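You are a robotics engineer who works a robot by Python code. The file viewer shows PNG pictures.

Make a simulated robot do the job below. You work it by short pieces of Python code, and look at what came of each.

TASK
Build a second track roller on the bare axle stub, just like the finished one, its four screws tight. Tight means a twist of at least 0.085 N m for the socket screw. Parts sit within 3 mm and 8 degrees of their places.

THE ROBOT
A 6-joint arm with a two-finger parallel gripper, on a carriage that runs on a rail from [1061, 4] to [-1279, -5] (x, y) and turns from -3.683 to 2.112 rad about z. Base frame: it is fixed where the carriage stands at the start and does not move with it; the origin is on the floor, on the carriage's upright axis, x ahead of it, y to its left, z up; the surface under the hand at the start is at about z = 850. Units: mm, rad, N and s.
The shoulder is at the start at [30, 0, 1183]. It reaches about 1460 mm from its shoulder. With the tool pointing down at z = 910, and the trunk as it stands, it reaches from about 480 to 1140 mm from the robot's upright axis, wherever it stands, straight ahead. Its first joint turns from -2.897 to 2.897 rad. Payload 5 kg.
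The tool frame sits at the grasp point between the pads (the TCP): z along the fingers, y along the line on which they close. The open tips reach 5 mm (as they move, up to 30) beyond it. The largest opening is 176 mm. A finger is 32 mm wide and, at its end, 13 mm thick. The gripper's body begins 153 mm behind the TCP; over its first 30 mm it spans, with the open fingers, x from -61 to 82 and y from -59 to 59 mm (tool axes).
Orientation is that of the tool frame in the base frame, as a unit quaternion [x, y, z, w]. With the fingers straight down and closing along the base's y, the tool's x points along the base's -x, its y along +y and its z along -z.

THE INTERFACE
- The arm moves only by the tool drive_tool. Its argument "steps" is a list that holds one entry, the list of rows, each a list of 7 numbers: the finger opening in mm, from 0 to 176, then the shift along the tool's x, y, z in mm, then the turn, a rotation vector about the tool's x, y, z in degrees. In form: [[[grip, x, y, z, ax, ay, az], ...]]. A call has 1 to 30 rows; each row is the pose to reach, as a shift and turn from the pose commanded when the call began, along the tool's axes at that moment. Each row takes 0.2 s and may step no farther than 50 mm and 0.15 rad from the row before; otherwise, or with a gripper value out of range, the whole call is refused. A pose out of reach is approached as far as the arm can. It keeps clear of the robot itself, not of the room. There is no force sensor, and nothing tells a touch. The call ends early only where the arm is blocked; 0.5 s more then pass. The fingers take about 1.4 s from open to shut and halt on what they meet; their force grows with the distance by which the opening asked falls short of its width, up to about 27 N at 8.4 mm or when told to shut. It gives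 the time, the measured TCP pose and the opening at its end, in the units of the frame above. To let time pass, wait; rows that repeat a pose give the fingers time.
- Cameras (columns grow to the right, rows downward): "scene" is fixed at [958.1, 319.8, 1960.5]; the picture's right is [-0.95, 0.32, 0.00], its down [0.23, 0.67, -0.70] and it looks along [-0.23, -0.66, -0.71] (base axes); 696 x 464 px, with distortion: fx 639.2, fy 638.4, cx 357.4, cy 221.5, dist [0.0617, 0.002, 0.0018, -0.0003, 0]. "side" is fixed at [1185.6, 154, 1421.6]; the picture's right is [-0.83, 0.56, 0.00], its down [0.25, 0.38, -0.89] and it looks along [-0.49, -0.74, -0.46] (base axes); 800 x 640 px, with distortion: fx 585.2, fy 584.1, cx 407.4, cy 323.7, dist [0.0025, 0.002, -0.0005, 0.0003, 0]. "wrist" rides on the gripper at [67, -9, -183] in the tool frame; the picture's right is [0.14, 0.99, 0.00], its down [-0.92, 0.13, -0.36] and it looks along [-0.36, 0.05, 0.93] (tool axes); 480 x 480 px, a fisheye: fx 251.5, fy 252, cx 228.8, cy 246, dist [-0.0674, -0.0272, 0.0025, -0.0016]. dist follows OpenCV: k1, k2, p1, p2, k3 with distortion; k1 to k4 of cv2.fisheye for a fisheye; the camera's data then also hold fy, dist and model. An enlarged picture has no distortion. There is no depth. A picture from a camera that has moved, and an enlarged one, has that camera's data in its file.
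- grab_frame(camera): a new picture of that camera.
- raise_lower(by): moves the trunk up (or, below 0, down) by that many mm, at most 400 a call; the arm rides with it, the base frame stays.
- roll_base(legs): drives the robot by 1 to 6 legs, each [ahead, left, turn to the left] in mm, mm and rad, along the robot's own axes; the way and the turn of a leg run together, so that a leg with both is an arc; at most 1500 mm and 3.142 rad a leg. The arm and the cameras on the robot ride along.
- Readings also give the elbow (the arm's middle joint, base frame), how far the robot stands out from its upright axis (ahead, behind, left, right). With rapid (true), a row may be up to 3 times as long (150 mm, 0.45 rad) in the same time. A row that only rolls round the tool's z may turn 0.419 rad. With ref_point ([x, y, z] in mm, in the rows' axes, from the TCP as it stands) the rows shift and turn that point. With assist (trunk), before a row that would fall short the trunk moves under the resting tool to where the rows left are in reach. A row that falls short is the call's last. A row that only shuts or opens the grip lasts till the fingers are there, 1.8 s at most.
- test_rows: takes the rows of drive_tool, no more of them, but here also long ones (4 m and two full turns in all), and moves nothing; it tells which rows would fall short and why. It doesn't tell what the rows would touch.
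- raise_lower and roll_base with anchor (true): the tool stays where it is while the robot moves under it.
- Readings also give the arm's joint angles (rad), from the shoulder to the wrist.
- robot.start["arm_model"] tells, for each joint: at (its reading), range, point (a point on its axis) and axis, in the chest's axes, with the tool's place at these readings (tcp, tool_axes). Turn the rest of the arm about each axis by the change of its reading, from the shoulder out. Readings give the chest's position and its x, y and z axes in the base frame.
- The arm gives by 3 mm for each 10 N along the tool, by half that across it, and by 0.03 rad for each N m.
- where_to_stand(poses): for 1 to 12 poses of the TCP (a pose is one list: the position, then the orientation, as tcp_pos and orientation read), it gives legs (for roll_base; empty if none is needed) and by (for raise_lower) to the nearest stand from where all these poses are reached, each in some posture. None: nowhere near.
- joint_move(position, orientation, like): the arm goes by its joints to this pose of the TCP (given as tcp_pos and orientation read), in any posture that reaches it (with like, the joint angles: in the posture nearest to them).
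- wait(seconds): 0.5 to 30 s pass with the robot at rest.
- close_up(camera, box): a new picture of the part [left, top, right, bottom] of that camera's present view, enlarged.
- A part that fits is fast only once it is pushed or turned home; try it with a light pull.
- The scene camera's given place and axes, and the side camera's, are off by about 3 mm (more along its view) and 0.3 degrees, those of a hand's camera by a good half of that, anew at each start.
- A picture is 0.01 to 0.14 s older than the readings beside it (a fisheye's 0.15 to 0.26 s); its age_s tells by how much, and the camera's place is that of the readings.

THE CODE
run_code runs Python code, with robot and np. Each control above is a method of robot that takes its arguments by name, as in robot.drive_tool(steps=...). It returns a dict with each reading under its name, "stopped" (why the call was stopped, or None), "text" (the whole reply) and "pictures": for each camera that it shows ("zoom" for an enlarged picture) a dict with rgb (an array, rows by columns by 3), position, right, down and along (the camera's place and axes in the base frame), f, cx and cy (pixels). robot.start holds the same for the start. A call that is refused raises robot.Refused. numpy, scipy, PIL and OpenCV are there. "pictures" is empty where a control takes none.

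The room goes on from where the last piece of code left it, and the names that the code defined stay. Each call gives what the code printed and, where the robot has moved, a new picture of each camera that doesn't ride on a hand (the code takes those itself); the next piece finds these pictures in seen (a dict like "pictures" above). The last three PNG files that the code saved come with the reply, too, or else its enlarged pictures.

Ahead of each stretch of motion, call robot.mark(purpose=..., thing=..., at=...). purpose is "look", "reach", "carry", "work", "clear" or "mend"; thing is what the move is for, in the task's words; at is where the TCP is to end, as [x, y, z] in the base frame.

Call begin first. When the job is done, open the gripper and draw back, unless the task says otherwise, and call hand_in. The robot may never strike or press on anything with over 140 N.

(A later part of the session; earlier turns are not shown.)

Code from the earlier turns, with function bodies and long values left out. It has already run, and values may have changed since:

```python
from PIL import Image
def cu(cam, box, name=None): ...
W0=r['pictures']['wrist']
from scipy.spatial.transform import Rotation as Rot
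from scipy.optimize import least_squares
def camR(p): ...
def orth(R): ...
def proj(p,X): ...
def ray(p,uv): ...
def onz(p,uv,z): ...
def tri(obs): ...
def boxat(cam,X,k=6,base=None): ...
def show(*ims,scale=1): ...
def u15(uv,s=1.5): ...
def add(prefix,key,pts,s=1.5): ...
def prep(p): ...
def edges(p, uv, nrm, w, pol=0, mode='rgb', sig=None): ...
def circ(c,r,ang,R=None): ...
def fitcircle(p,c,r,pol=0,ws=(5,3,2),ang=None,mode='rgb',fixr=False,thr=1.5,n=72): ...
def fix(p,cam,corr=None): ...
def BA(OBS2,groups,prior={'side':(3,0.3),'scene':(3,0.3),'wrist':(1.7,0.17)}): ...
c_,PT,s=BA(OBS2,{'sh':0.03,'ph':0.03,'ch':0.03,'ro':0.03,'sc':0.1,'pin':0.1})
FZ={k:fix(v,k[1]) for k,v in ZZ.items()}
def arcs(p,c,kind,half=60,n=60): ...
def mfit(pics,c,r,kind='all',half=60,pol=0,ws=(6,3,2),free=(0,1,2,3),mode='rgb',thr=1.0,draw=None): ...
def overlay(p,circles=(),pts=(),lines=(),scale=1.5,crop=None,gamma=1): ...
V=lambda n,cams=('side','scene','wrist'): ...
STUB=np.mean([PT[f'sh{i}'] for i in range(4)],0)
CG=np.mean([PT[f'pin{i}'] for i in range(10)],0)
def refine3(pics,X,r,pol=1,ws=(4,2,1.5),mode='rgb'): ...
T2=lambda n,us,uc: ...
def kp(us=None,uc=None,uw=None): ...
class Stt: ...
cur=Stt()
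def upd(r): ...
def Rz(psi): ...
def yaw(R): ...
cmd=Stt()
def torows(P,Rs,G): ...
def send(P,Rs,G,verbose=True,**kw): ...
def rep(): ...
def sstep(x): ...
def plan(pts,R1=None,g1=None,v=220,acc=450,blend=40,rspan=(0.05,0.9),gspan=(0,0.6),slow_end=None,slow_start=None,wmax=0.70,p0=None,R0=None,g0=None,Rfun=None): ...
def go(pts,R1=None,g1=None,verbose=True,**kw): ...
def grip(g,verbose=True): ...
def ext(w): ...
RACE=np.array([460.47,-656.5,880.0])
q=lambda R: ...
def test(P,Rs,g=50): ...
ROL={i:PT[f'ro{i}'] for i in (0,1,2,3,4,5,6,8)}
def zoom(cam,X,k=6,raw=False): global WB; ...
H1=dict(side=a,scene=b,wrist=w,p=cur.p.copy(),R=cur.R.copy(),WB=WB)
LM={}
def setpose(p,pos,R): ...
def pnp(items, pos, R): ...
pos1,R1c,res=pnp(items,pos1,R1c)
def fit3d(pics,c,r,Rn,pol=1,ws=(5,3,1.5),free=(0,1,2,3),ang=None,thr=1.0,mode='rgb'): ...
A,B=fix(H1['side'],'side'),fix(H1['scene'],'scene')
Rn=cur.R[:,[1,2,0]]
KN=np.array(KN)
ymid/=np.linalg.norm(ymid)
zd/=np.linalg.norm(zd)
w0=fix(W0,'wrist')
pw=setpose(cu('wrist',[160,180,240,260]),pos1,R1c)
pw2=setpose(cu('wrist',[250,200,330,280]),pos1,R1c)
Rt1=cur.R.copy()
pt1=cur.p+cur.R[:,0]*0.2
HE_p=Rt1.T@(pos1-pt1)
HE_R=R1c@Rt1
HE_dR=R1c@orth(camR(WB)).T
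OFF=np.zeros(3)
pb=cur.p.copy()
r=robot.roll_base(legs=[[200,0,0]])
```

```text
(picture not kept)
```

```python
def blank(): Image.fromarray(np.zeros((4,4,3),np.uint8)).save('a.png')
def wristbase():
    global WB
    if WB['t']!=cur.t:
        WB=robot.grab_frame(camera='wrist')['pictures']['wrist']; WB['t']=cur.t
    return WB
def guesscam():
    wb=wristbase(); Rc=HE_dR@orth(camR(wb)); Rt=Rc.T@HE_R
    return cur.p+OFF+Rt@HE_p,Rc
CAM={}
def wz(X,k=6):
    pos,Rc=CAM[cur.t] if cur.t in CAM else guesscam()
    return setpose(cu('wrist',boxat('wrist',X,k,setpose(wristbase(),pos,Rc))),pos,Rc)
def inview(p,X,margin=0):
    u=proj(p,X)[0]; d=(np.array(X)-p['position']); d/=np.linalg.norm(d)
    return d@p['along']>np.cos(np.radians(56)) and u[1]<345-margin
def locate(names=None,verbose=True,w0=14):
    CAM.pop(cur.t,None); pos,Rc=guesscam(); wb=setpose(wristbase(),pos,Rc); pics={}
    for n in (names or LM):
        if inview(wb,LM[n][0]): pics[n]=wz(LM[n][0])
    pos0,Rc0=pos.copy(),Rc.copy()
    for ws in ((w0,6,3,2),(4,2)):
        items=[];nm=[]
        for n,p in pics.items():
            X,r_,pol=LM[n]; p=setpose(p,pos,Rc); f=fitcircle(p,X,r_,pol,ws=ws)
            if f and f['rms']<0.2 and abs(f['r']-r_)<0.25 and f['n']>55: items.append((p,X,f['uv'])); nm.append(n)
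        if len(items)<1: print('no landmarks'); return None
        def f_(x):
            R2=Rot.from_rotvec(x[3:]).as_matrix()@Rc0
            return np.r_[np.concatenate([(proj(setpose(p,pos0+x[:3],R2),X)[0]-uv)/0.2 for p,X,uv in items]),x[:3]/2.0,x[3:]/0.002]
        s=least_squares(f_,np.zeros(6),loss='soft_l1',x_scale=[1,1,1,.005,.005,.005])
        pos=pos0+s.x[:3]; Rc=Rot.from_rotvec(s.x[3:]).as_matrix()@Rc0
    CAM[cur.t]=(pos,Rc); Rt=Rc.T@HE_R; pt=pos-Rt@HE_p
    cur.pm,cur.Rm=pt,Rt
    if verbose: print('locate',nm,'res px',np.abs(s.fun[:-6]).max().round(1)*0.2,'tcp',pt,'minus reading',pt-cur.p,'tilt z',np.degrees(Rt[:2,2]),'yaw %.2f'%yaw(Rt),'rot vs read',np.degrees(s.x[3:]))
    return pt,Rt
locate()
gx=cur.pm+[0,0,-9.2]
pa,pb_,pw=zoom('side',gx),zoom('scene',gx),wz(gx,3)
x1=mfit([pa,pb_],gx,38.2,'far',55,ws=(10,5,2)); x2=mfit([pw],x1[0][:3],37.97,'all',pol=-1,ws=(12,6,2),free=(0,1,2)); x3=mfit([pw],x1[0][:3],29.69,'all',pol=1,ws=(12,6,2),free=(0,1,2))
print(x1,x2,x3); print('in tool',cur.Rm.T@(x2[0][:3]-cur.pm),cur.Rm.T@(x3[0][:3]-cur.pm))
show(overlay(pw,[x2[0],x3[0]]),overlay(pa,[x2[0]],scale=1))
```

```text
locate ['sh0', 'sh2', 'ph2', 'sh3', 'ph3', 'ro0', 'ro1', 'ro2', 'ro3', 'ro4', 'ro5', 'ro6', 'ro8', 'ro7'] res px 0.44000000000000006 tcp [ 654.81 -655.78  964.68] minus reading [ 1.41  0.52 -0.82] tilt z [-0.27 -0.12] yaw 65.31 rot vs read [0.32 0.01 0.21]
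(array([ 653.48, -656.44,  955.34,   37.95]), 0.09, 120) (array([ 654.51, -656.46,  954.87,   37.97]), 0.1, 120) (array([ 654.6 , -656.17,  955.78,   29.69]), 0.06, 98)
in tool [-0.71  0.05  9.81] [-0.41  0.    8.9 ]
at 10 s; pictures: a.png, b.png
```

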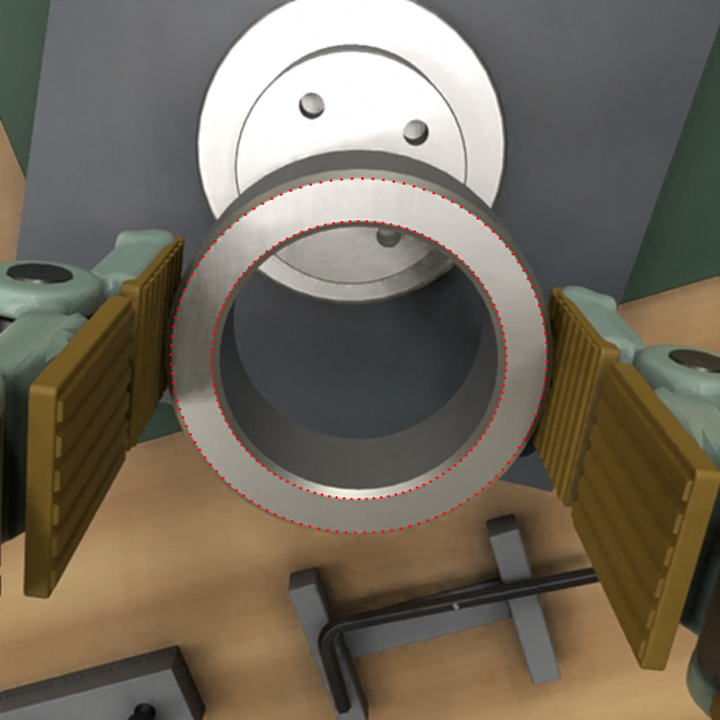

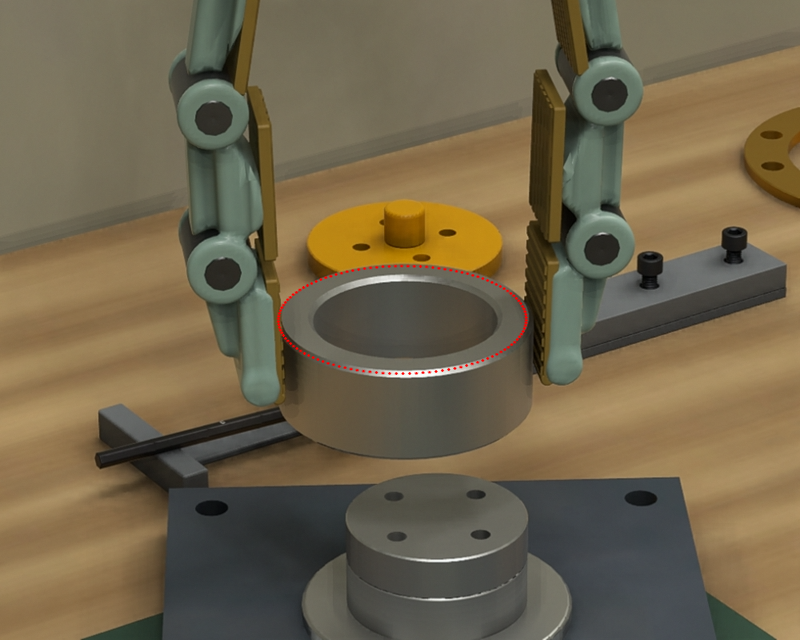

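```python
r=robot.grab_frame(camera='wrist'); print({k:v for k,v in r.items() if k not in('pictures',)}); print({k:np.array(v).tolist() for k,v in r['pictures']['wrist'].items() if k!='rgb'}); print({k:np.array(v).tolist() for k,v in WB.items() if k not in('rgb','_f')})
locate()
pa,pb_,pw=zoom('side',gx),zoom('scene',gx),wz(gx,3)
x1=mfit([pa,pb_],gx,38.2,'far',55,ws=(10,5,2)); x2=mfit([pw],x1[0][:3],37.97,'all',pol=-1,ws=(12,6,2),free=(0,1,2))
print(x1,x2)
def knuckles(w=None):
    w=cur.g if w is None else w
    out=[]
    for sy in (1,-1):
        for dy,dz in ((19.3,-95.5),(18.05,-45.7)):
            X=cur.p+OFF+cur.R@[18.1,sy*(w/2+dy),ext(w)+dz]
            x,e,n=fit3d([zoom('side',X),zoom('scene',X)],X,5.38,cur.R[:,[1,2,0]],ws=(8,4,2),free=(0,1,2)); out.append(x[:3]); print(x[:3],e,'tool',cur.R.T@(x[:3]-cur.p))
    return np.array(out)
K=knuckles()
for n in ('ph2','ph3','sh3'): print(n,mfit([zoom('side',PT[n]),zoom('scene',PT[n])],PT[n],LM[n][1],pol=1)[0][:3]-PT[n])
blank()
```

```text
{'stopped': None, 'text': 'taken', 'taken': ''}
{'position': [673.1, -591.3, 1148.6], 'right': [0.9561, -0.293, -0.001], 'down': [-0.2727, -0.8911, 0.3626], 'along': [-0.1071, -0.3464, -0.932], 'f': 251.5, 'cx': 228.8, 'cy': 246.0, 'fy': 252.0, 'dist': [-0.0674, -0.0272, 0.0025, -0.0016], 'model': 'fisheye', 'age_s': 0.229}
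{'position': [673.1, -591.3, 1148.6], 'right': [0.9561, -0.293, -0.001], 'down': [-0.2727, -0.8911, 0.3626], 'along': [-0.1071, -0.3464, -0.932], 'f': 251.5, 'cx': 228.8, 'cy': 246.0, 'fy': 252.0, 'dist': [-0.0674, -0.0272, 0.0025, -0.0016], 'model': 'fisheye', 'age_s': 0.229, 't': 9.6}
locate ['sh0', 'sh2', 'ph2', 'sh3', 'ph3', 'ro0', 'ro1', 'ro2', 'ro3', 'ro4', 'ro5', 'ro6', 'ro8', 'ro7'] res px 0.42000000000000004 tcp [ 654.81 -655.77  964.68] minus reading [ 1.41  0.53 -0.82] tilt z [-0.27 -0.12] yaw 65.31 rot vs read [0.32 0.01 0.21]
(array([ 653.48, -656.44,  955.34,   37.96]), 0.09, 120) (array([ 654.51, -656.46,  954.87,   37.97]), 0.1, 120)
[ 714.33 -664.07 1032.05] 0.18 tool [ 18.73  58.61 -66.45]
[ 713.17 -663.66  982.18] 0.14 tool [ 18.53  57.33 -16.58]
[ 608.5  -614.82 1032.03] 0.17 tool [ 18.82 -58.13 -66.56]
[ 609.56 -615.43  982.15] 0.16 tool [ 18.63 -56.96 -16.68]
ph2 [-0.18 -0.32 -0.18]
ph3 [-0.13 -0.35 -0.19]
sh3 [-0.02 -0.05 -0.04]
at 10 s; pictures: none, as the robot has not moved
```

```python
def settle(s=0.5):
    r=robot.wait(seconds=s); upd(r)
OFF=np.array([0.4,0.2,-0.7])
tg=STUB+[0,0,3+39.2]-Rz(65)[:,0]*(-0.5)-OFF
go([[tg[0],tg[1],tg[2]+16],tg],v=100,blend=15); settle(); rep()
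locate()
gx=cur.pm+[0,0,-9.4]
pa,pb_,pw=zoom('side',gx),zoom('scene',gx),wz(gx,3)
x1=mfit([pa,pb_],gx,38.2,'far',55,ws=(10,5,2)); x2=mfit([pw],x1[0][:3],37.97,'all',pol=-1,ws=(12,6,2),free=(0,1,2)); x3=mfit([pw],x1[0][:3],29.69,'all',pol=1,ws=(12,6,2),free=(0,1,2))
print(x1,x2,x3,STUB); K=knuckles()
show(overlay(pw,[x2[0],x3[0]]),overlay(pa,[x2[0]],scale=1))
```

```text
t 11.5 tcp [ 660.9 -627.7  944. ] err [-0.72 -1.32 -0.53] rot err [0.1  0.06 0.09] g 78.8 q [0.963, 0.724, 0.0, 1.822, -0.002, 0.597, 1.044]
t 12.0 tcp [ 660.9 -627.6  943.9] err [-0.72 -1.22 -0.63] rot err [0.19 0.12 0.09] g 78.8 q [0.963, 0.724, 0.0, 1.822, -0.003, 0.599, 1.045]
locate ['sh0', 'ph0', 'sh1', 'sh2', 'ph2', 'sh3', 'ph3', 'ro0', 'ro1', 'ro2', 'ro3', 'ro4', 'ro5', 'ro6', 'ro8', 'ro7'] res px 0.30000000000000004 tcp [ 661.02 -626.48  942.95] minus reading [ 0.12  1.12 -0.95] tilt z [-0.15 -0.11] yaw 65.28 rot vs read [ 0.36 -0.12  0.14]
(array([ 660.99, -626.87,  933.3 ,   38.31]), 0.13, 120) (array([ 660.78, -627.15,  933.7 ,   37.97]), 0.28, 120) (array([ 660.83, -626.88,  934.05,   29.69]), 0.06, 98) [ 661.81 -626.63  901.63]
[ 721.93 -634.84 1010.  ] 0.18 tool [ 19.28  58.18 -66.26]
[ 720.67 -634.36  960.06] 0.15 tool [ 19.07  57.   -16.31]
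[ 616.09 -585.62 1010.27] 0.16 tool [ 19.34 -58.55 -66.13]
[ 617.1  -586.02  960.43] 0.14 tool [ 19.3  -57.29 -16.3 ]
at 12 s; pictures: scene, side, a.png, b.png
```

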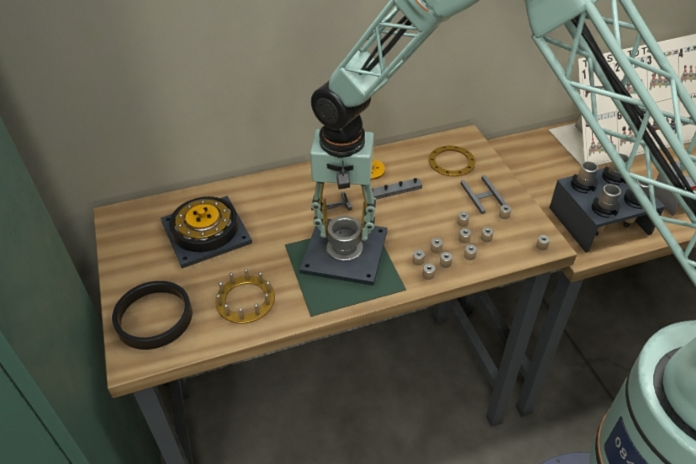

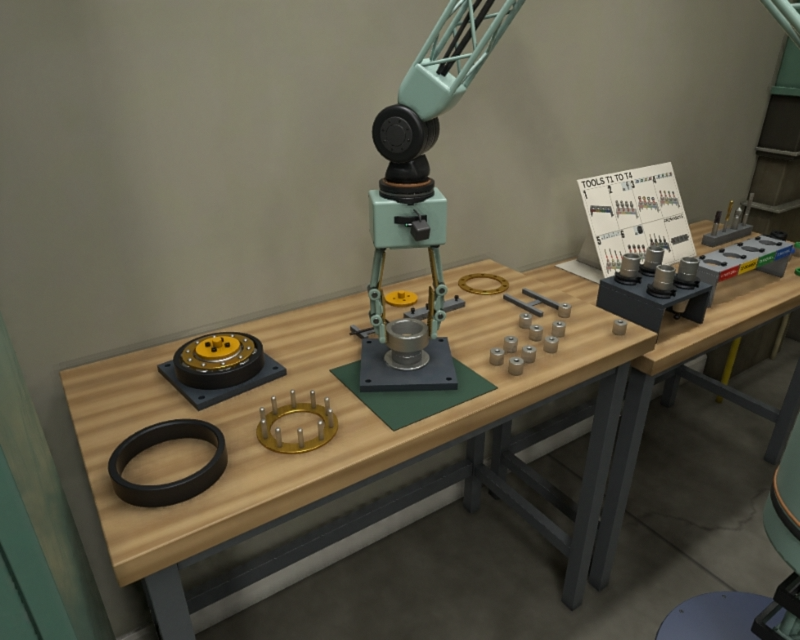

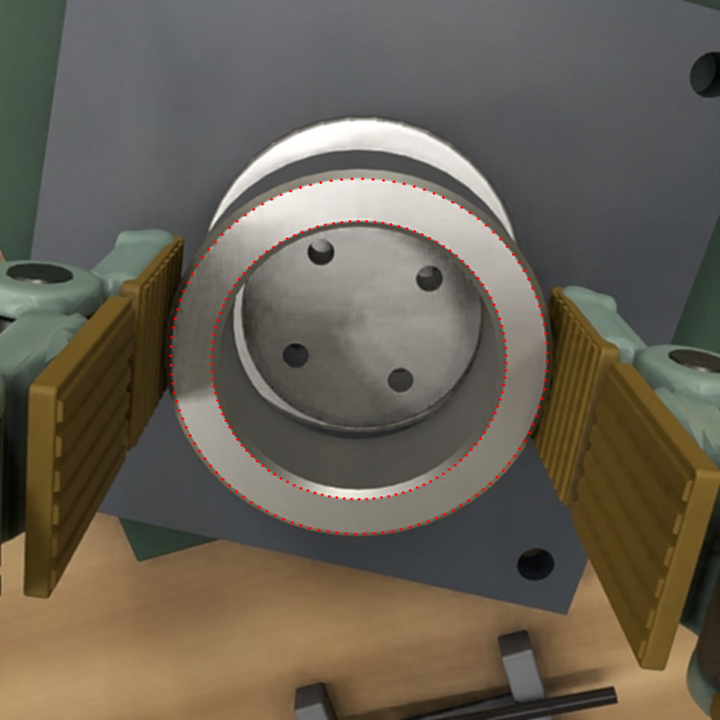

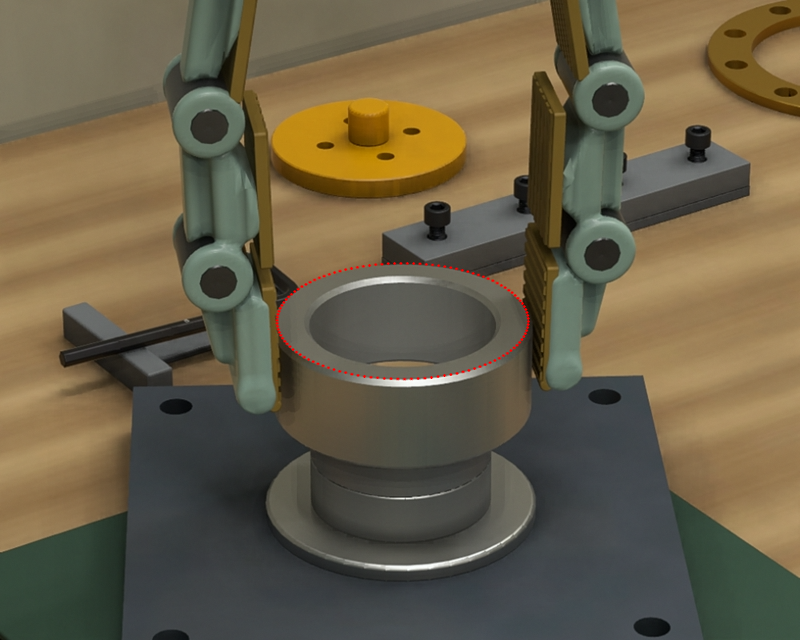

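```python
p0=cmd.p+[0.9,0.3,0]
go([p0+[0,0,-1.2],p0+[0,0,-33.5]],v=35,blend=1,slow_start=(7,12)); settle(); rep()
locate()
gx=cur.pm+[0,0,-9.4]
pa,pb_,pw=zoom('side',gx),zoom('scene',gx),wz(gx,3)
x1=mfit([pa,pb_],gx,38.2,'far',55,ws=(10,5,2)); x2=mfit([pw],x1[0][:3],37.97,'all',pol=-1,ws=(12,6,2),free=(0,1,2))
print(x1,x2)
show(overlay(pw,[x2[0]],scale=1),pa)
```

```text
t 13.9 tcp [ 663.2 -627.4  910. ] err [ 0.68 -1.32 -1.03] rot err [0.1  0.06 0.09] g 78.8 q [0.962, 0.763, 0.0, 1.827, -0.003, 0.553, 1.047]
t 14.4 tcp [ 663.2 -627.4  910. ] err [ 0.68 -1.32 -1.03] rot err [0.1  0.06 0.09] g 78.8 q [0.962, 0.763, 0.0, 1.827, -0.003, 0.553, 1.047]
locate ['sh0', 'ph0', 'sh1', 'sh2', 'ph2', 'sh3', 'ph3', 'ro1', 'ro2', 'ro3', 'ro4', 'ro5', 'ro6', 'ro8', 'ro7'] res px 0.38 tcp [ 662.41 -626.1   911.56] minus reading [-0.79  1.3   1.56] tilt z [-0.14 -0.16] yaw 65.28 rot vs read [ 0.38 -0.11  0.06]
(array([ 662.1 , -626.81,  901.72,   38.35]), 0.1, 120) (array([ 662.13, -626.78,  902.02,   37.97]), 0.15, 114)
at 14 s; pictures: scene, side, a.png, b.png
```

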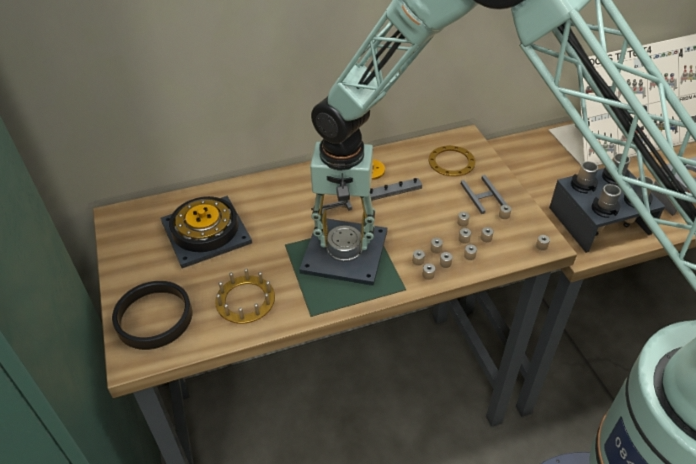

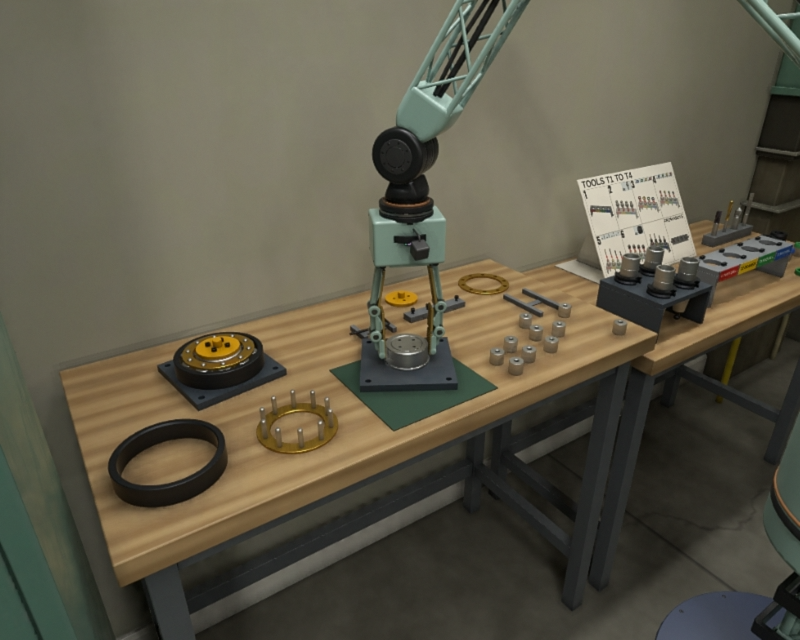

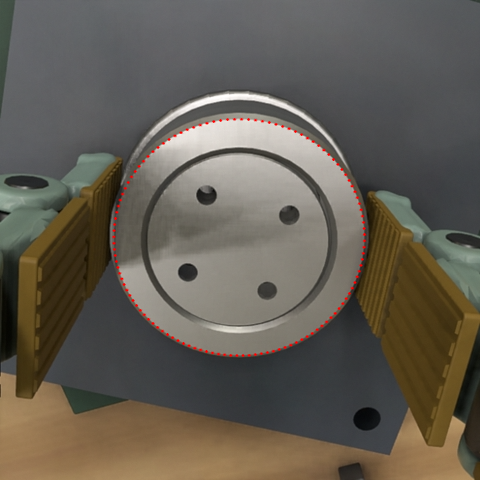

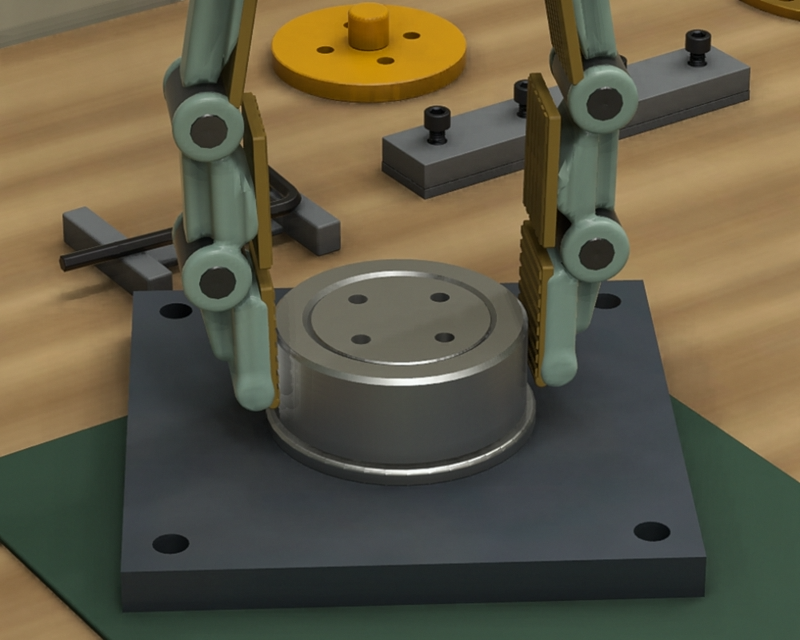

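```python
OFF=np.array([0.0,0.0,0.0])
robot.mark(purpose='clear',thing='inner race',at=[662,-626,950])
grip(92,False)
robot.mark(purpose='reach',thing='pinned cage',at=[908.3,-568.3,889])
go([[cmd.p[0],cmd.p[1],962],[CG[0],CG[1],955],[CG[0],CG[1],889]],Rz(53.65),130,blend=35,rspan=(0.12,0.8),gspan=(0.12,1),slow_end=(12,50))
settle(); 
pw=wz([*CG[:2],887],2.5)
pins0=[PT[f'pin{i}'] for i in range(10)]
K=knuckles()
show(overlay(pw,pts=pins0,scale=2),zoom('side',cur.p,5))
```

```text
t 18.5 tcp [ 907.5 -567.7  886.6] err [-0.75  0.56 -2.4 ] rot err [0.  0.  0.2] g 130.3 q [0.696, 0.918, 0.0, 1.496, 0.002, 0.728, 1.506]
[ 985.7  -604.12  962.93] 0.24 tool [ 16.81  84.57 -76.33]
[ 984.78 -603.26  913.12] 0.22 tool [ 16.96  83.32 -26.52]
[ 849.85 -504.42  962.9 ] 0.26 tool [ 17.17 -83.94 -76.3 ]
[ 850.93 -505.11  913.06] 0.27 tool [ 17.24 -82.66 -26.46]
at 19 s; pictures: scene, side, a.png, b.png
```

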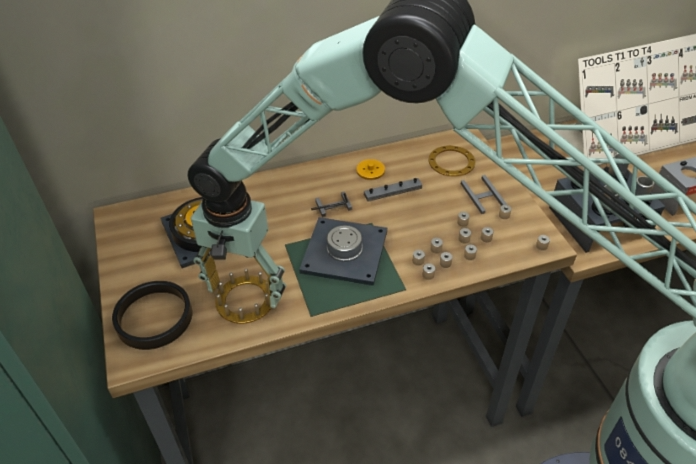

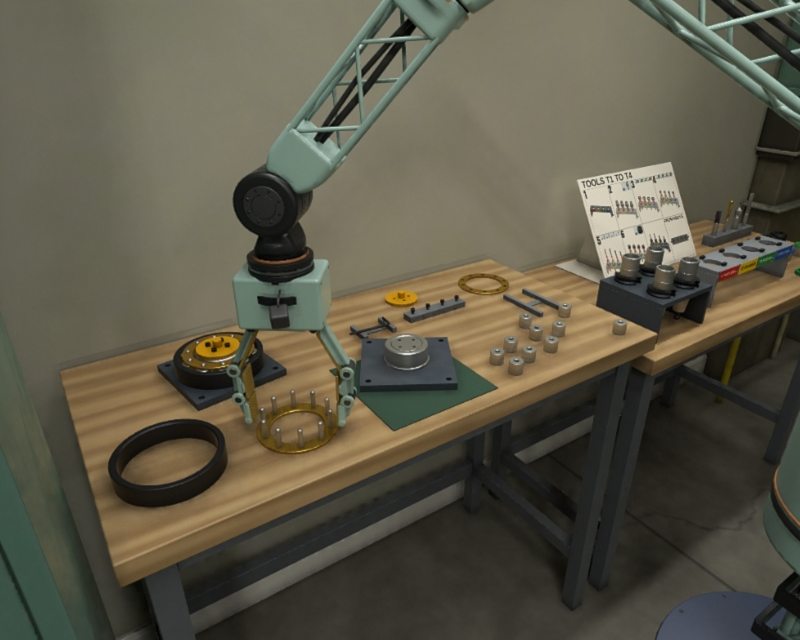

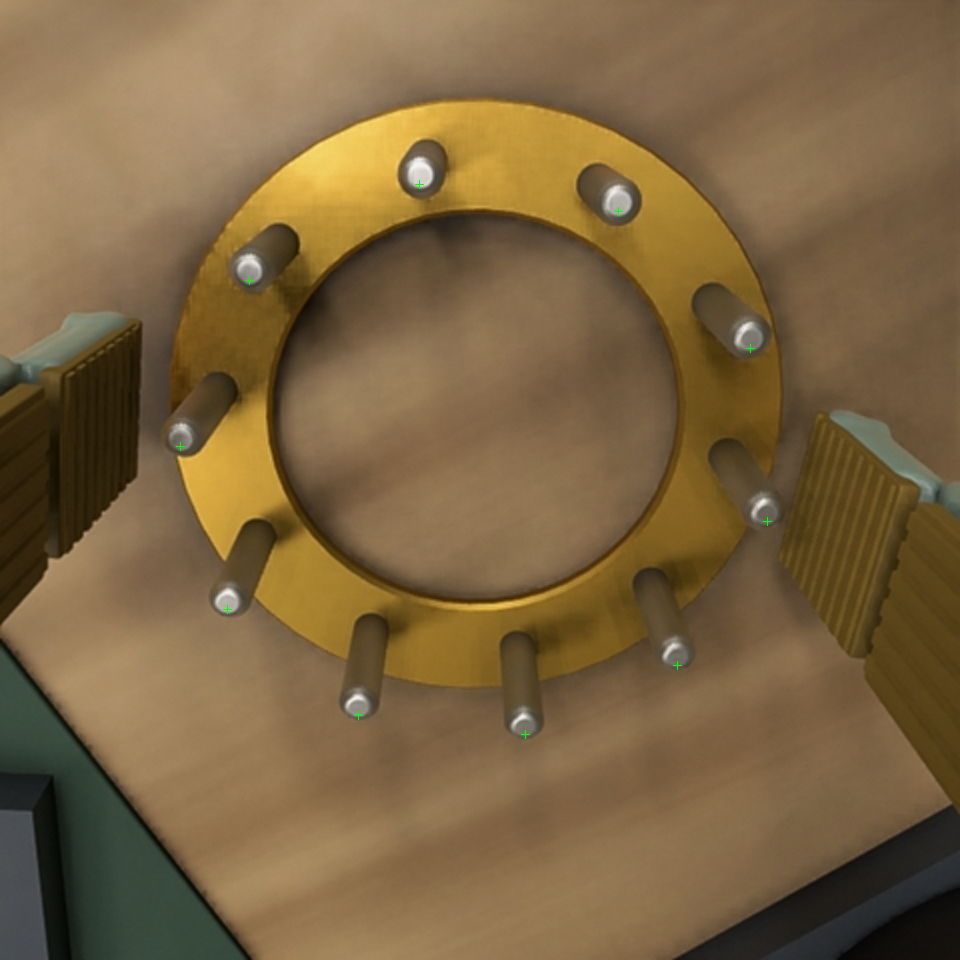

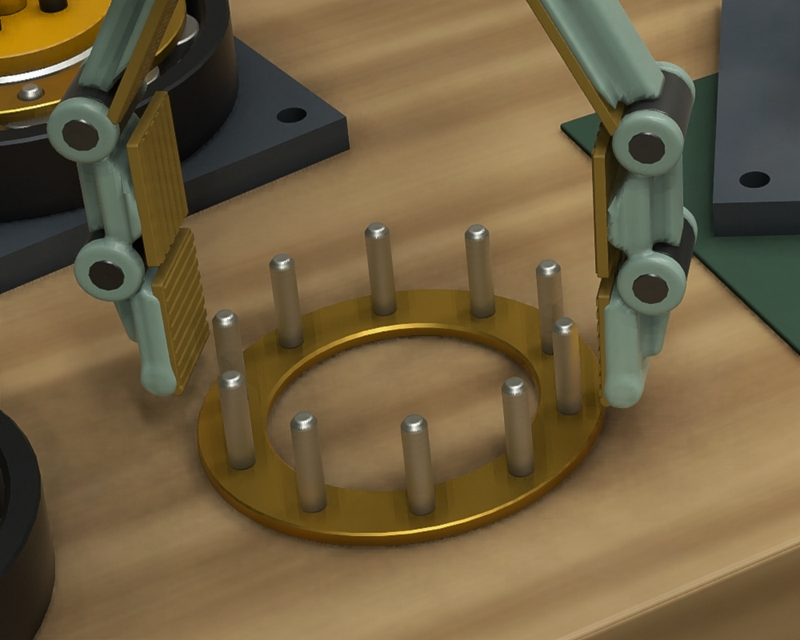

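```python
def guesscam():
    wb=wristbase(); Rc=HE_dR@orth(camR(wb)); Rt=Rc.T@HE_R
    return cmd.p+OFF+Rt@HE_p,Rc
grip(103)
# cage centre in the tool frame is about x=+1, base 38.6 below the TCP
robot.mark(purpose='carry',thing='pinned cage',at=[661.8,-626.6,906])
psiC=58.87
tg=np.r_[STUB[:2],901.9+5+38.6]-Rz(psiC)[:,0]*1.0
go([[cmd.p[0],cmd.p[1],962],[tg[0],tg[1],962],tg],Rz(psiC),blend=[35,14],slow_start=(5,40)); settle()
locate()
def fitpins(pics,c,a0,ws=(8,4,2),r=2.3,PCR=53.33,free=(0,1,2,3),pol=-1,skip=()):
    x=np.array([*c,a0,0,0],float); free=list(free); ang=np.linspace(0,2*np.pi,20,endpoint=False)
    def pts(x,dr=0,da=0):
        Rm=Rot.from_rotvec([np.radians(x[4]),np.radians(x[5]),0]).as_matrix()
        return np.concatenate([x[:3]+(circ([PCR*np.cos(np.radians(x[3]+36*k)),PCR*np.sin(np.radians(x[3]+36*k)),0],r+dr,ang+da))@Rm.T for k in range(10) if k not in skip])
    for w in ws:
        D=[]
        for p in pics:
            uv=proj(p,pts(x)); t=proj(p,pts(x,0,1e-3))-uv; o=proj(p,pts(x,0.01))-uv
            nr=np.stack([t[:,1],-t[:,0]],1); nr/=np.linalg.norm(nr,axis=1)[:,None]; nr*=np.sign((nr*o).sum(1))[:,None]
            off,stg=edges(p,uv,nr,w,pol); ok=stg>2; D.append((p,ok,uv+nr*off[:,None],nr))
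        def f(y):
            z=x.copy(); z[free]=y; P=pts(z)
            return np.concatenate([((proj(p,P)-tg)*nr).sum(1)[ok] for p,ok,tg,nr in D])
        s=least_squares(f,x[free],loss='cauchy',f_scale=0.5); x[free]=s.x
    return x,round(float(np.median(np.abs(s.fun))),2),len(s.fun)
def pinpts(x): return [x[:3]+[53.33*np.cos(np.radians(x[3]+36*k)),53.33*np.sin(np.radians(x[3]+36*k)),0] for k in range(10)]
gx=cur.pm+cur.Rm@[1,0,1.2]
pw=wz(gx,2.5); pa=zoom('side',gx); pb_=zoom('scene',gx)
xp=fitpins([pw],gx,4.87,ws=(5,3,2),r=2.4); print(xp)
xi=mfit([pw],xp[0][:3]-[0,0,33],42.6,'all',ws=(6,3,2),mode='chroma',free=(0,1,2,3)); xo=mfit([pw],xp[0][:3]-[0,0,33],63.6,'all',ws=(6,3,2),mode='chroma',free=(0,1,2,3)); print(xi,xo)
show(overlay(pw,pts=pinpts(xp[0]),scale=2),overlay(pa,pts=pinpts(xp[0])))
```

```text
t 19.7 tcp [ 907.5 -567.8  886.7] err [-0.75  0.46 -2.3 ] rot err [-0.05 -0.15  0.2 ] g 115.1 q [0.696, 0.916, 0.0, 1.499, 0.002, 0.724, 1.504]
t 22.8 tcp [ 662.6 -627.3  945.6] err [1.31 0.19 0.1 ] rot err [ 0.09  0.31 -0.05] g 115.1 q [0.962, 0.724, 0.0, 1.815, -0.007, 0.607, 1.159]
locate ['sh0', 'sh1', 'ph1', 'sh2', 'ph2', 'sh3', 'ph3', 'ro1', 'ro2', 'ro3', 'ro4', 'ro5', 'ro6', 'ro8', 'ro7'] res px 0.30000000000000004 tcp [ 662.11 -627.4   944.51] minus reading [-0.49  0.1  -0.89] tilt z [-0.33  0.01] yaw 59.04 rot vs read [ 0.23 -0.15  0.07]
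(array([ 662.79, -625.88,  944.55,    5.02,    0.  ,    0.  ]), 0.33, 199)
(array([ 554.69, -874.07,   27.08,  210.29]), 0.19, 120) (array([   15.1 , -2141.86, -4395.84,  1611.1 ]), 0.29, 117)
at 23 s; pictures: scene, side, a.png, b.png
```

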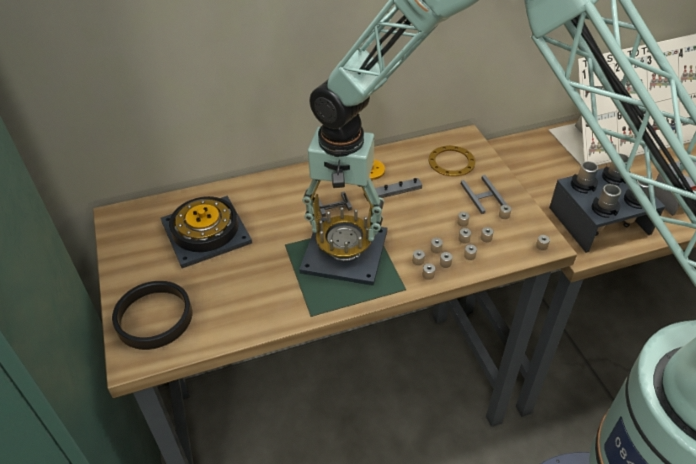

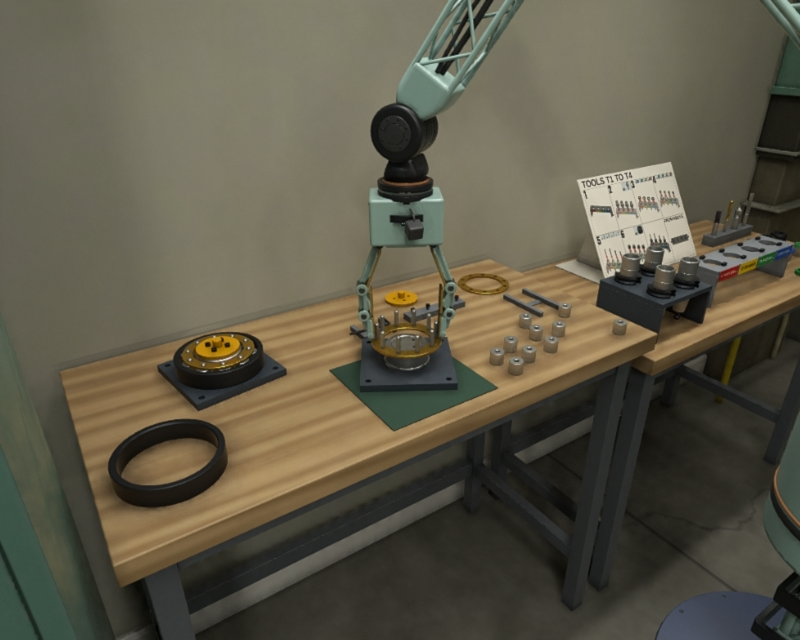

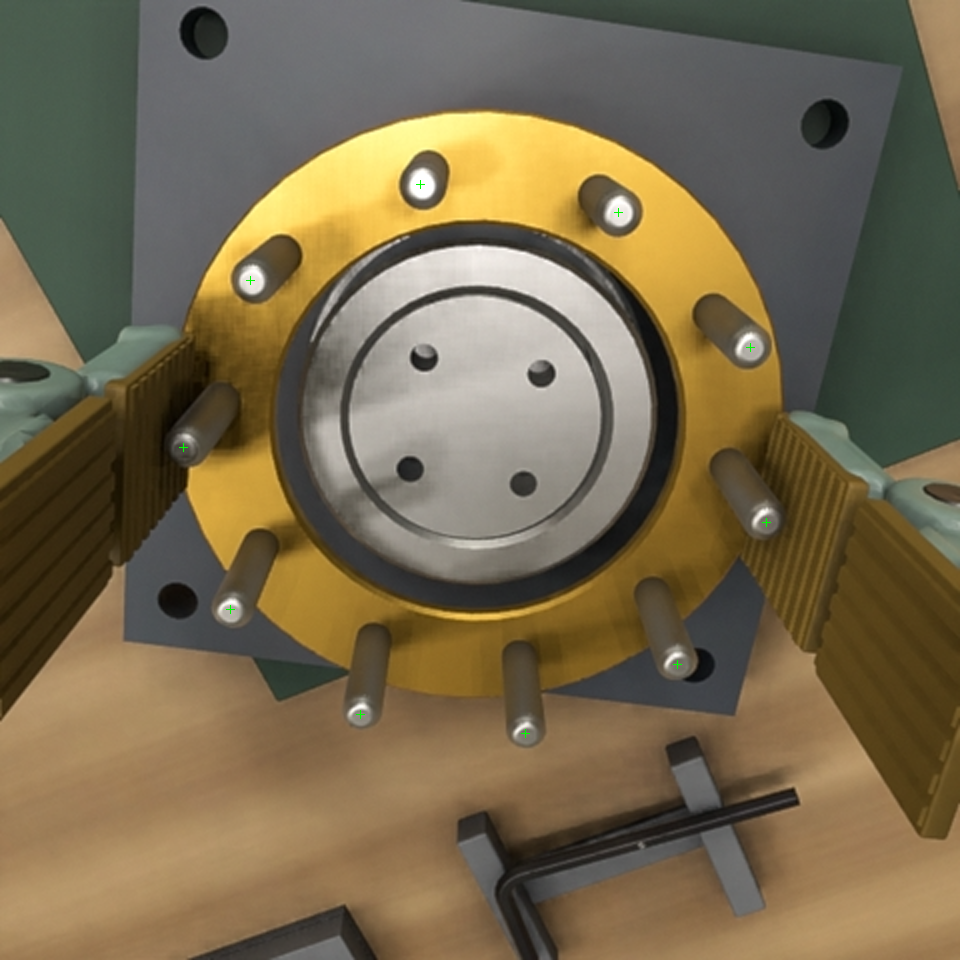

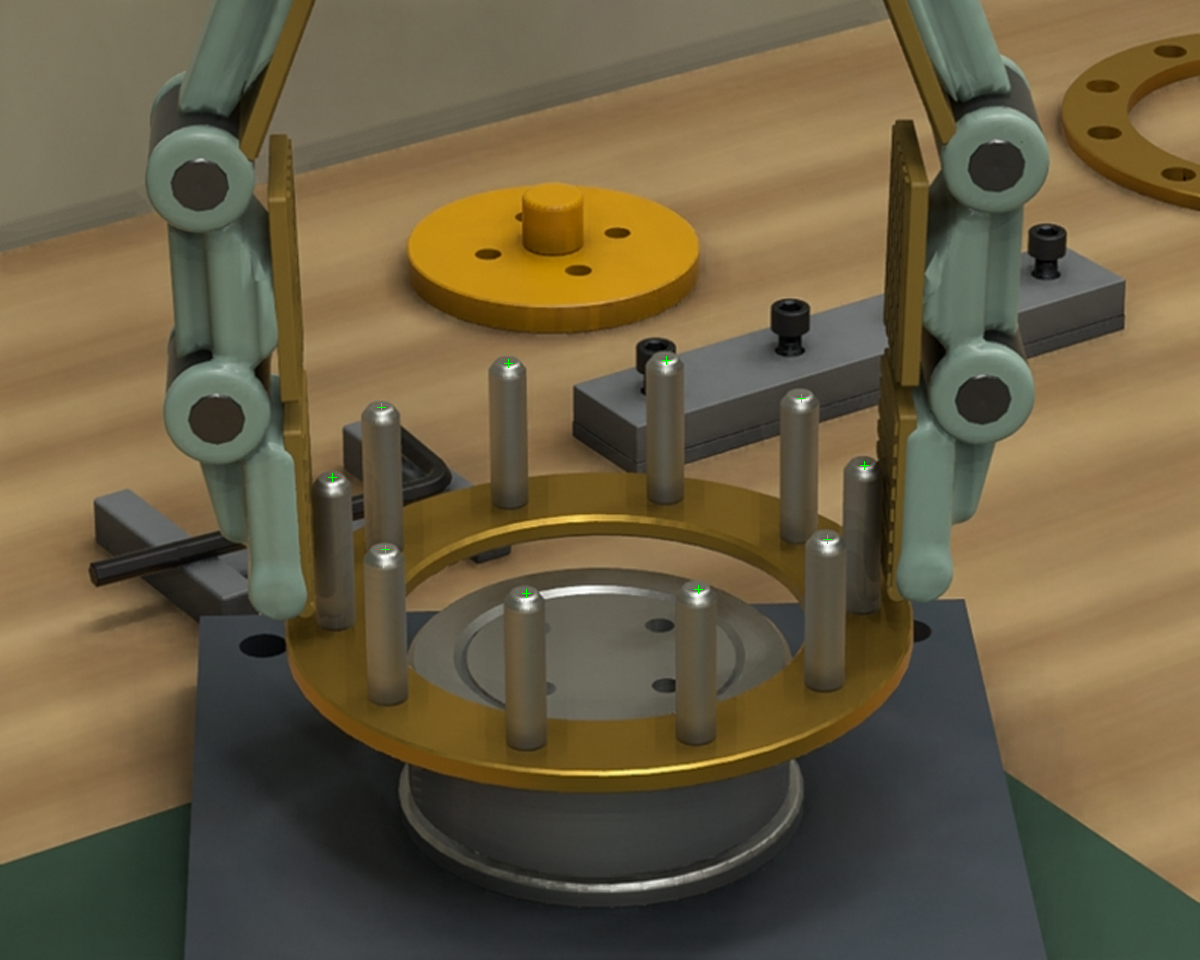

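```python
xo=mfit([pw],xp[0][:3]-[0,0,33.1],63.7,'all',ws=(6,3,2),mode='chroma',free=(0,1,3)); print(xo)
d=np.r_[STUB[:2]-0.5*(xo[0][:2]+xp[0][:2]),0]; print(d)
assert np.linalg.norm(d)<2
p0=cmd.p+d
go([p0+[0,0,-4],p0+[0,0,-40.6]],v=50,blend=3,slow_end=(8,14)); settle()
locate()
gx=cur.pm+cur.Rm@[1.6,0,0]
pw=wz(gx,2.5); pa=zoom('side',gx)
xp=fitpins([pw],gx,5,ws=(5,3,2),r=2.4,free=(0,1,2,3,4,5)); print(xp)
show(overlay(pa,pts=pinpts(xp[0])))
```

```text
(array([ 662.45, -626.18,  911.45,   63.96]), 0.29, 117)
[-0.82 -0.6   0.  ]
t 25.0 tcp [ 660.8 -629.5  903.9] err [ 0.33 -1.41 -1.  ] rot err [ 0.06 -0.1  -0.05] g 115.1 q [0.967, 0.77, 0.0, 1.829, 0.005, 0.539, 1.143]
locate ['sh0', 'ph0', 'sh1', 'ph1', 'sh2', 'ph2', 'sh3', 'ph3', 'ro2', 'ro3', 'ro4', 'ro5', 'ro6', 'ro8', 'ro7'] res px 0.45999999999999996 tcp [ 660.24 -628.37  904.6 ] minus reading [-0.56  0.83  0.7 ] tilt z [ 0.1  -0.11] yaw 59.02 rot vs read [ 0.29 -0.14  0.05]
(array([ 660.99, -626.92,  904.5 ,    4.87,   -0.52,    0.28]), 0.32, 200)
at 26 s; pictures: scene, side, a.png
```

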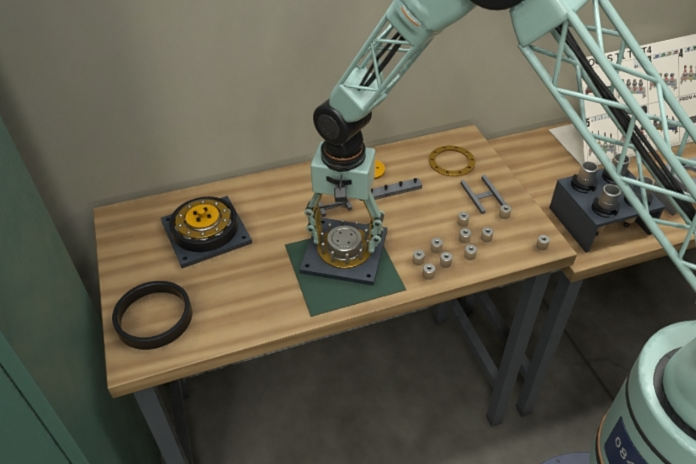

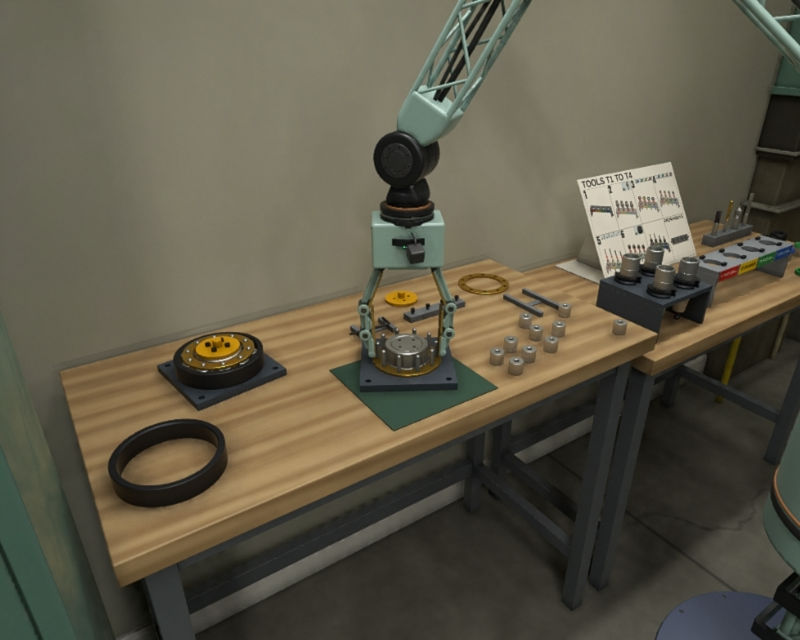

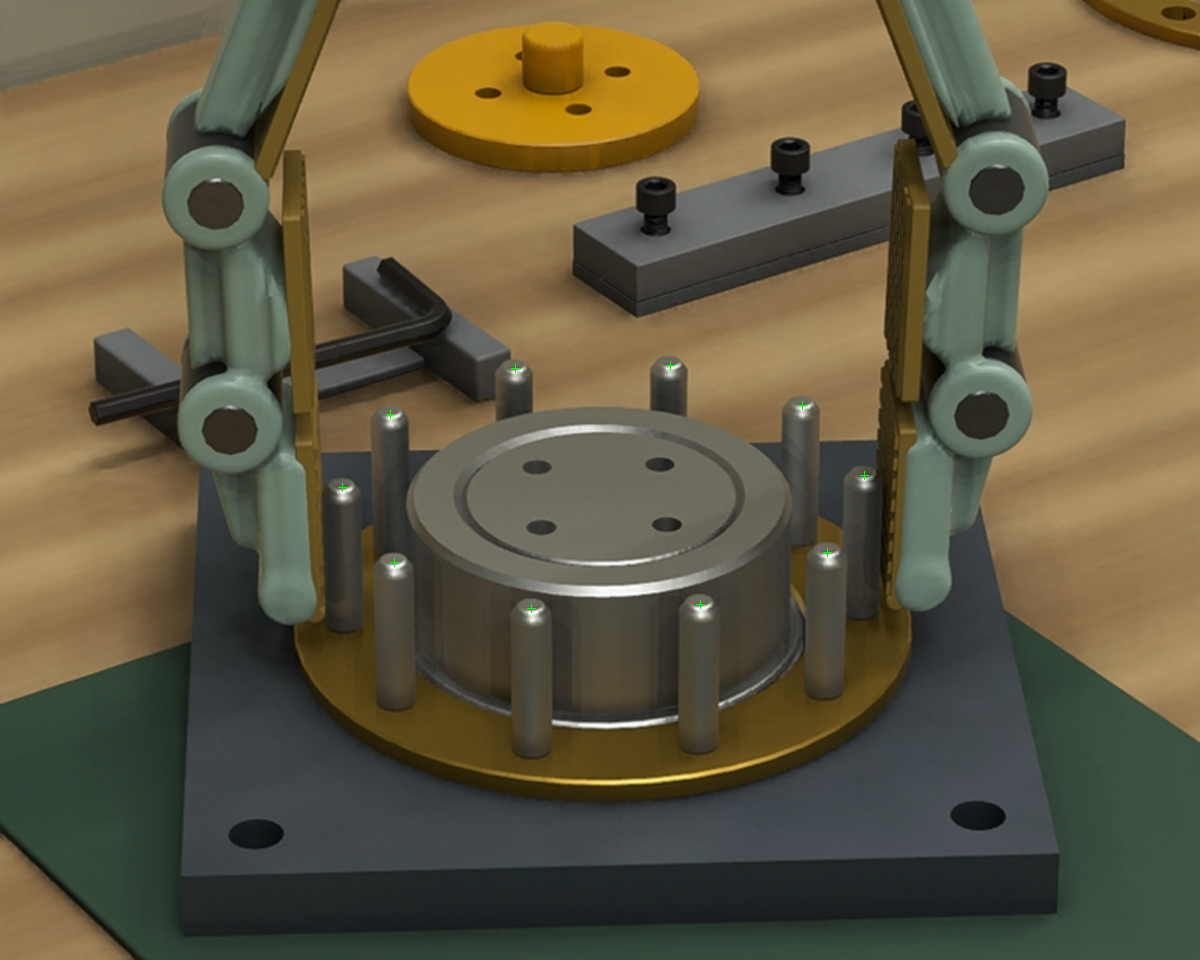

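```python
def cylwidth(p,c,r,zs,ws=(4,2),mode='rgb',pol=0):
    # silhouette of an upright cylinder: returns lateral shift and radius
    d=np.r_[np.array(c[:2])-p['position'][:2],0]; L=np.linalg.norm(d); d/=L; t=np.array([-d[1],d[0],0]); o=[]
    for sgn in (1,-1):
        rr=r
        for w in ws:
            P=np.array([[c[0],c[1],z] for z in zs])+sgn*t*rr; uv=proj(p,P); v=proj(p,P+sgn*t*0.1)-uv; sc=np.linalg.norm(v,axis=1)*10
            off,stg=edges(p,uv,v/np.linalg.norm(v,axis=1)[:,None],w,pol,mode); rr+=np.median(off/sc)
        o.append(rr)
    return round((o[0]-o[1])/2,2),round((o[0]+o[1])/2,2)
print('race',cylwidth(FZ['race','side'],RACE,39.7,np.linspace(868,877,20)),cylwidth(FZ['race','scene'],RACE,39.7,np.linspace(868,877,20)))
for i in (0,2,4): print('roller',cylwidth(FZ['rolB','side'],ROL[i],13.5,np.linspace(866,873,20)),cylwidth(FZ['rolB','scene'],ROL[i],13.5,np.linspace(866,873,20)))
for i in (5,4): print('pin',cylwidth(FZ['cage','side'],PT[f'pin{i}'],4,np.linspace(860,868,20)))
print('stub',cylwidth(FZ['stub','side'],STUB,28,np.linspace(890,899,20)))
pw=wz([*STUB[:2],885],2.5)
print('race',mfit([pw],[*STUB[:2],901.9],29.69,'all',pol=1,ws=(4,2),free=(0,1,3)))
print('cage',mfit([pw],[661,-626.9,871.5],63.9,'all',ws=(4,2),mode='chroma',free=(0,1,3)))
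print('pins',fitpins([pw],xp[0][:3],4.9,ws=(3,2),r=2.4))
show(wz(ROL[7],6),wz([*STUB[:2],885],4),scale=2)
```

```text
race (np.float64(0.01), np.float64(39.42)) (np.float64(-0.2), np.float64(39.09))
roller (np.float64(0.01), np.float64(13.45)) (np.float64(-0.58), np.float64(12.86))
roller (np.float64(0.01), np.float64(13.43)) (np.float64(-0.52), np.float64(12.85))
roller (np.float64(-0.01), np.float64(13.45)) (np.float64(-0.06), np.float64(12.29))
pin (np.float64(0.32), np.float64(3.97))
pin (np.float64(0.21), np.float64(3.99))
stub (np.float64(0.2), np.float64(27.75))
race (array([ 662.12, -626.72,  901.9 ,   29.74]), 0.06, 102)
cage (array([ 660.9 , -627.3 ,  871.5 ,   64.01]), 0.17, 114)
pins (array([ 660.99, -626.83,  904.67,    4.91,    0.  ,    0.  ]), 0.34, 200)
at 26 s; pictures: a.png, b.png
```

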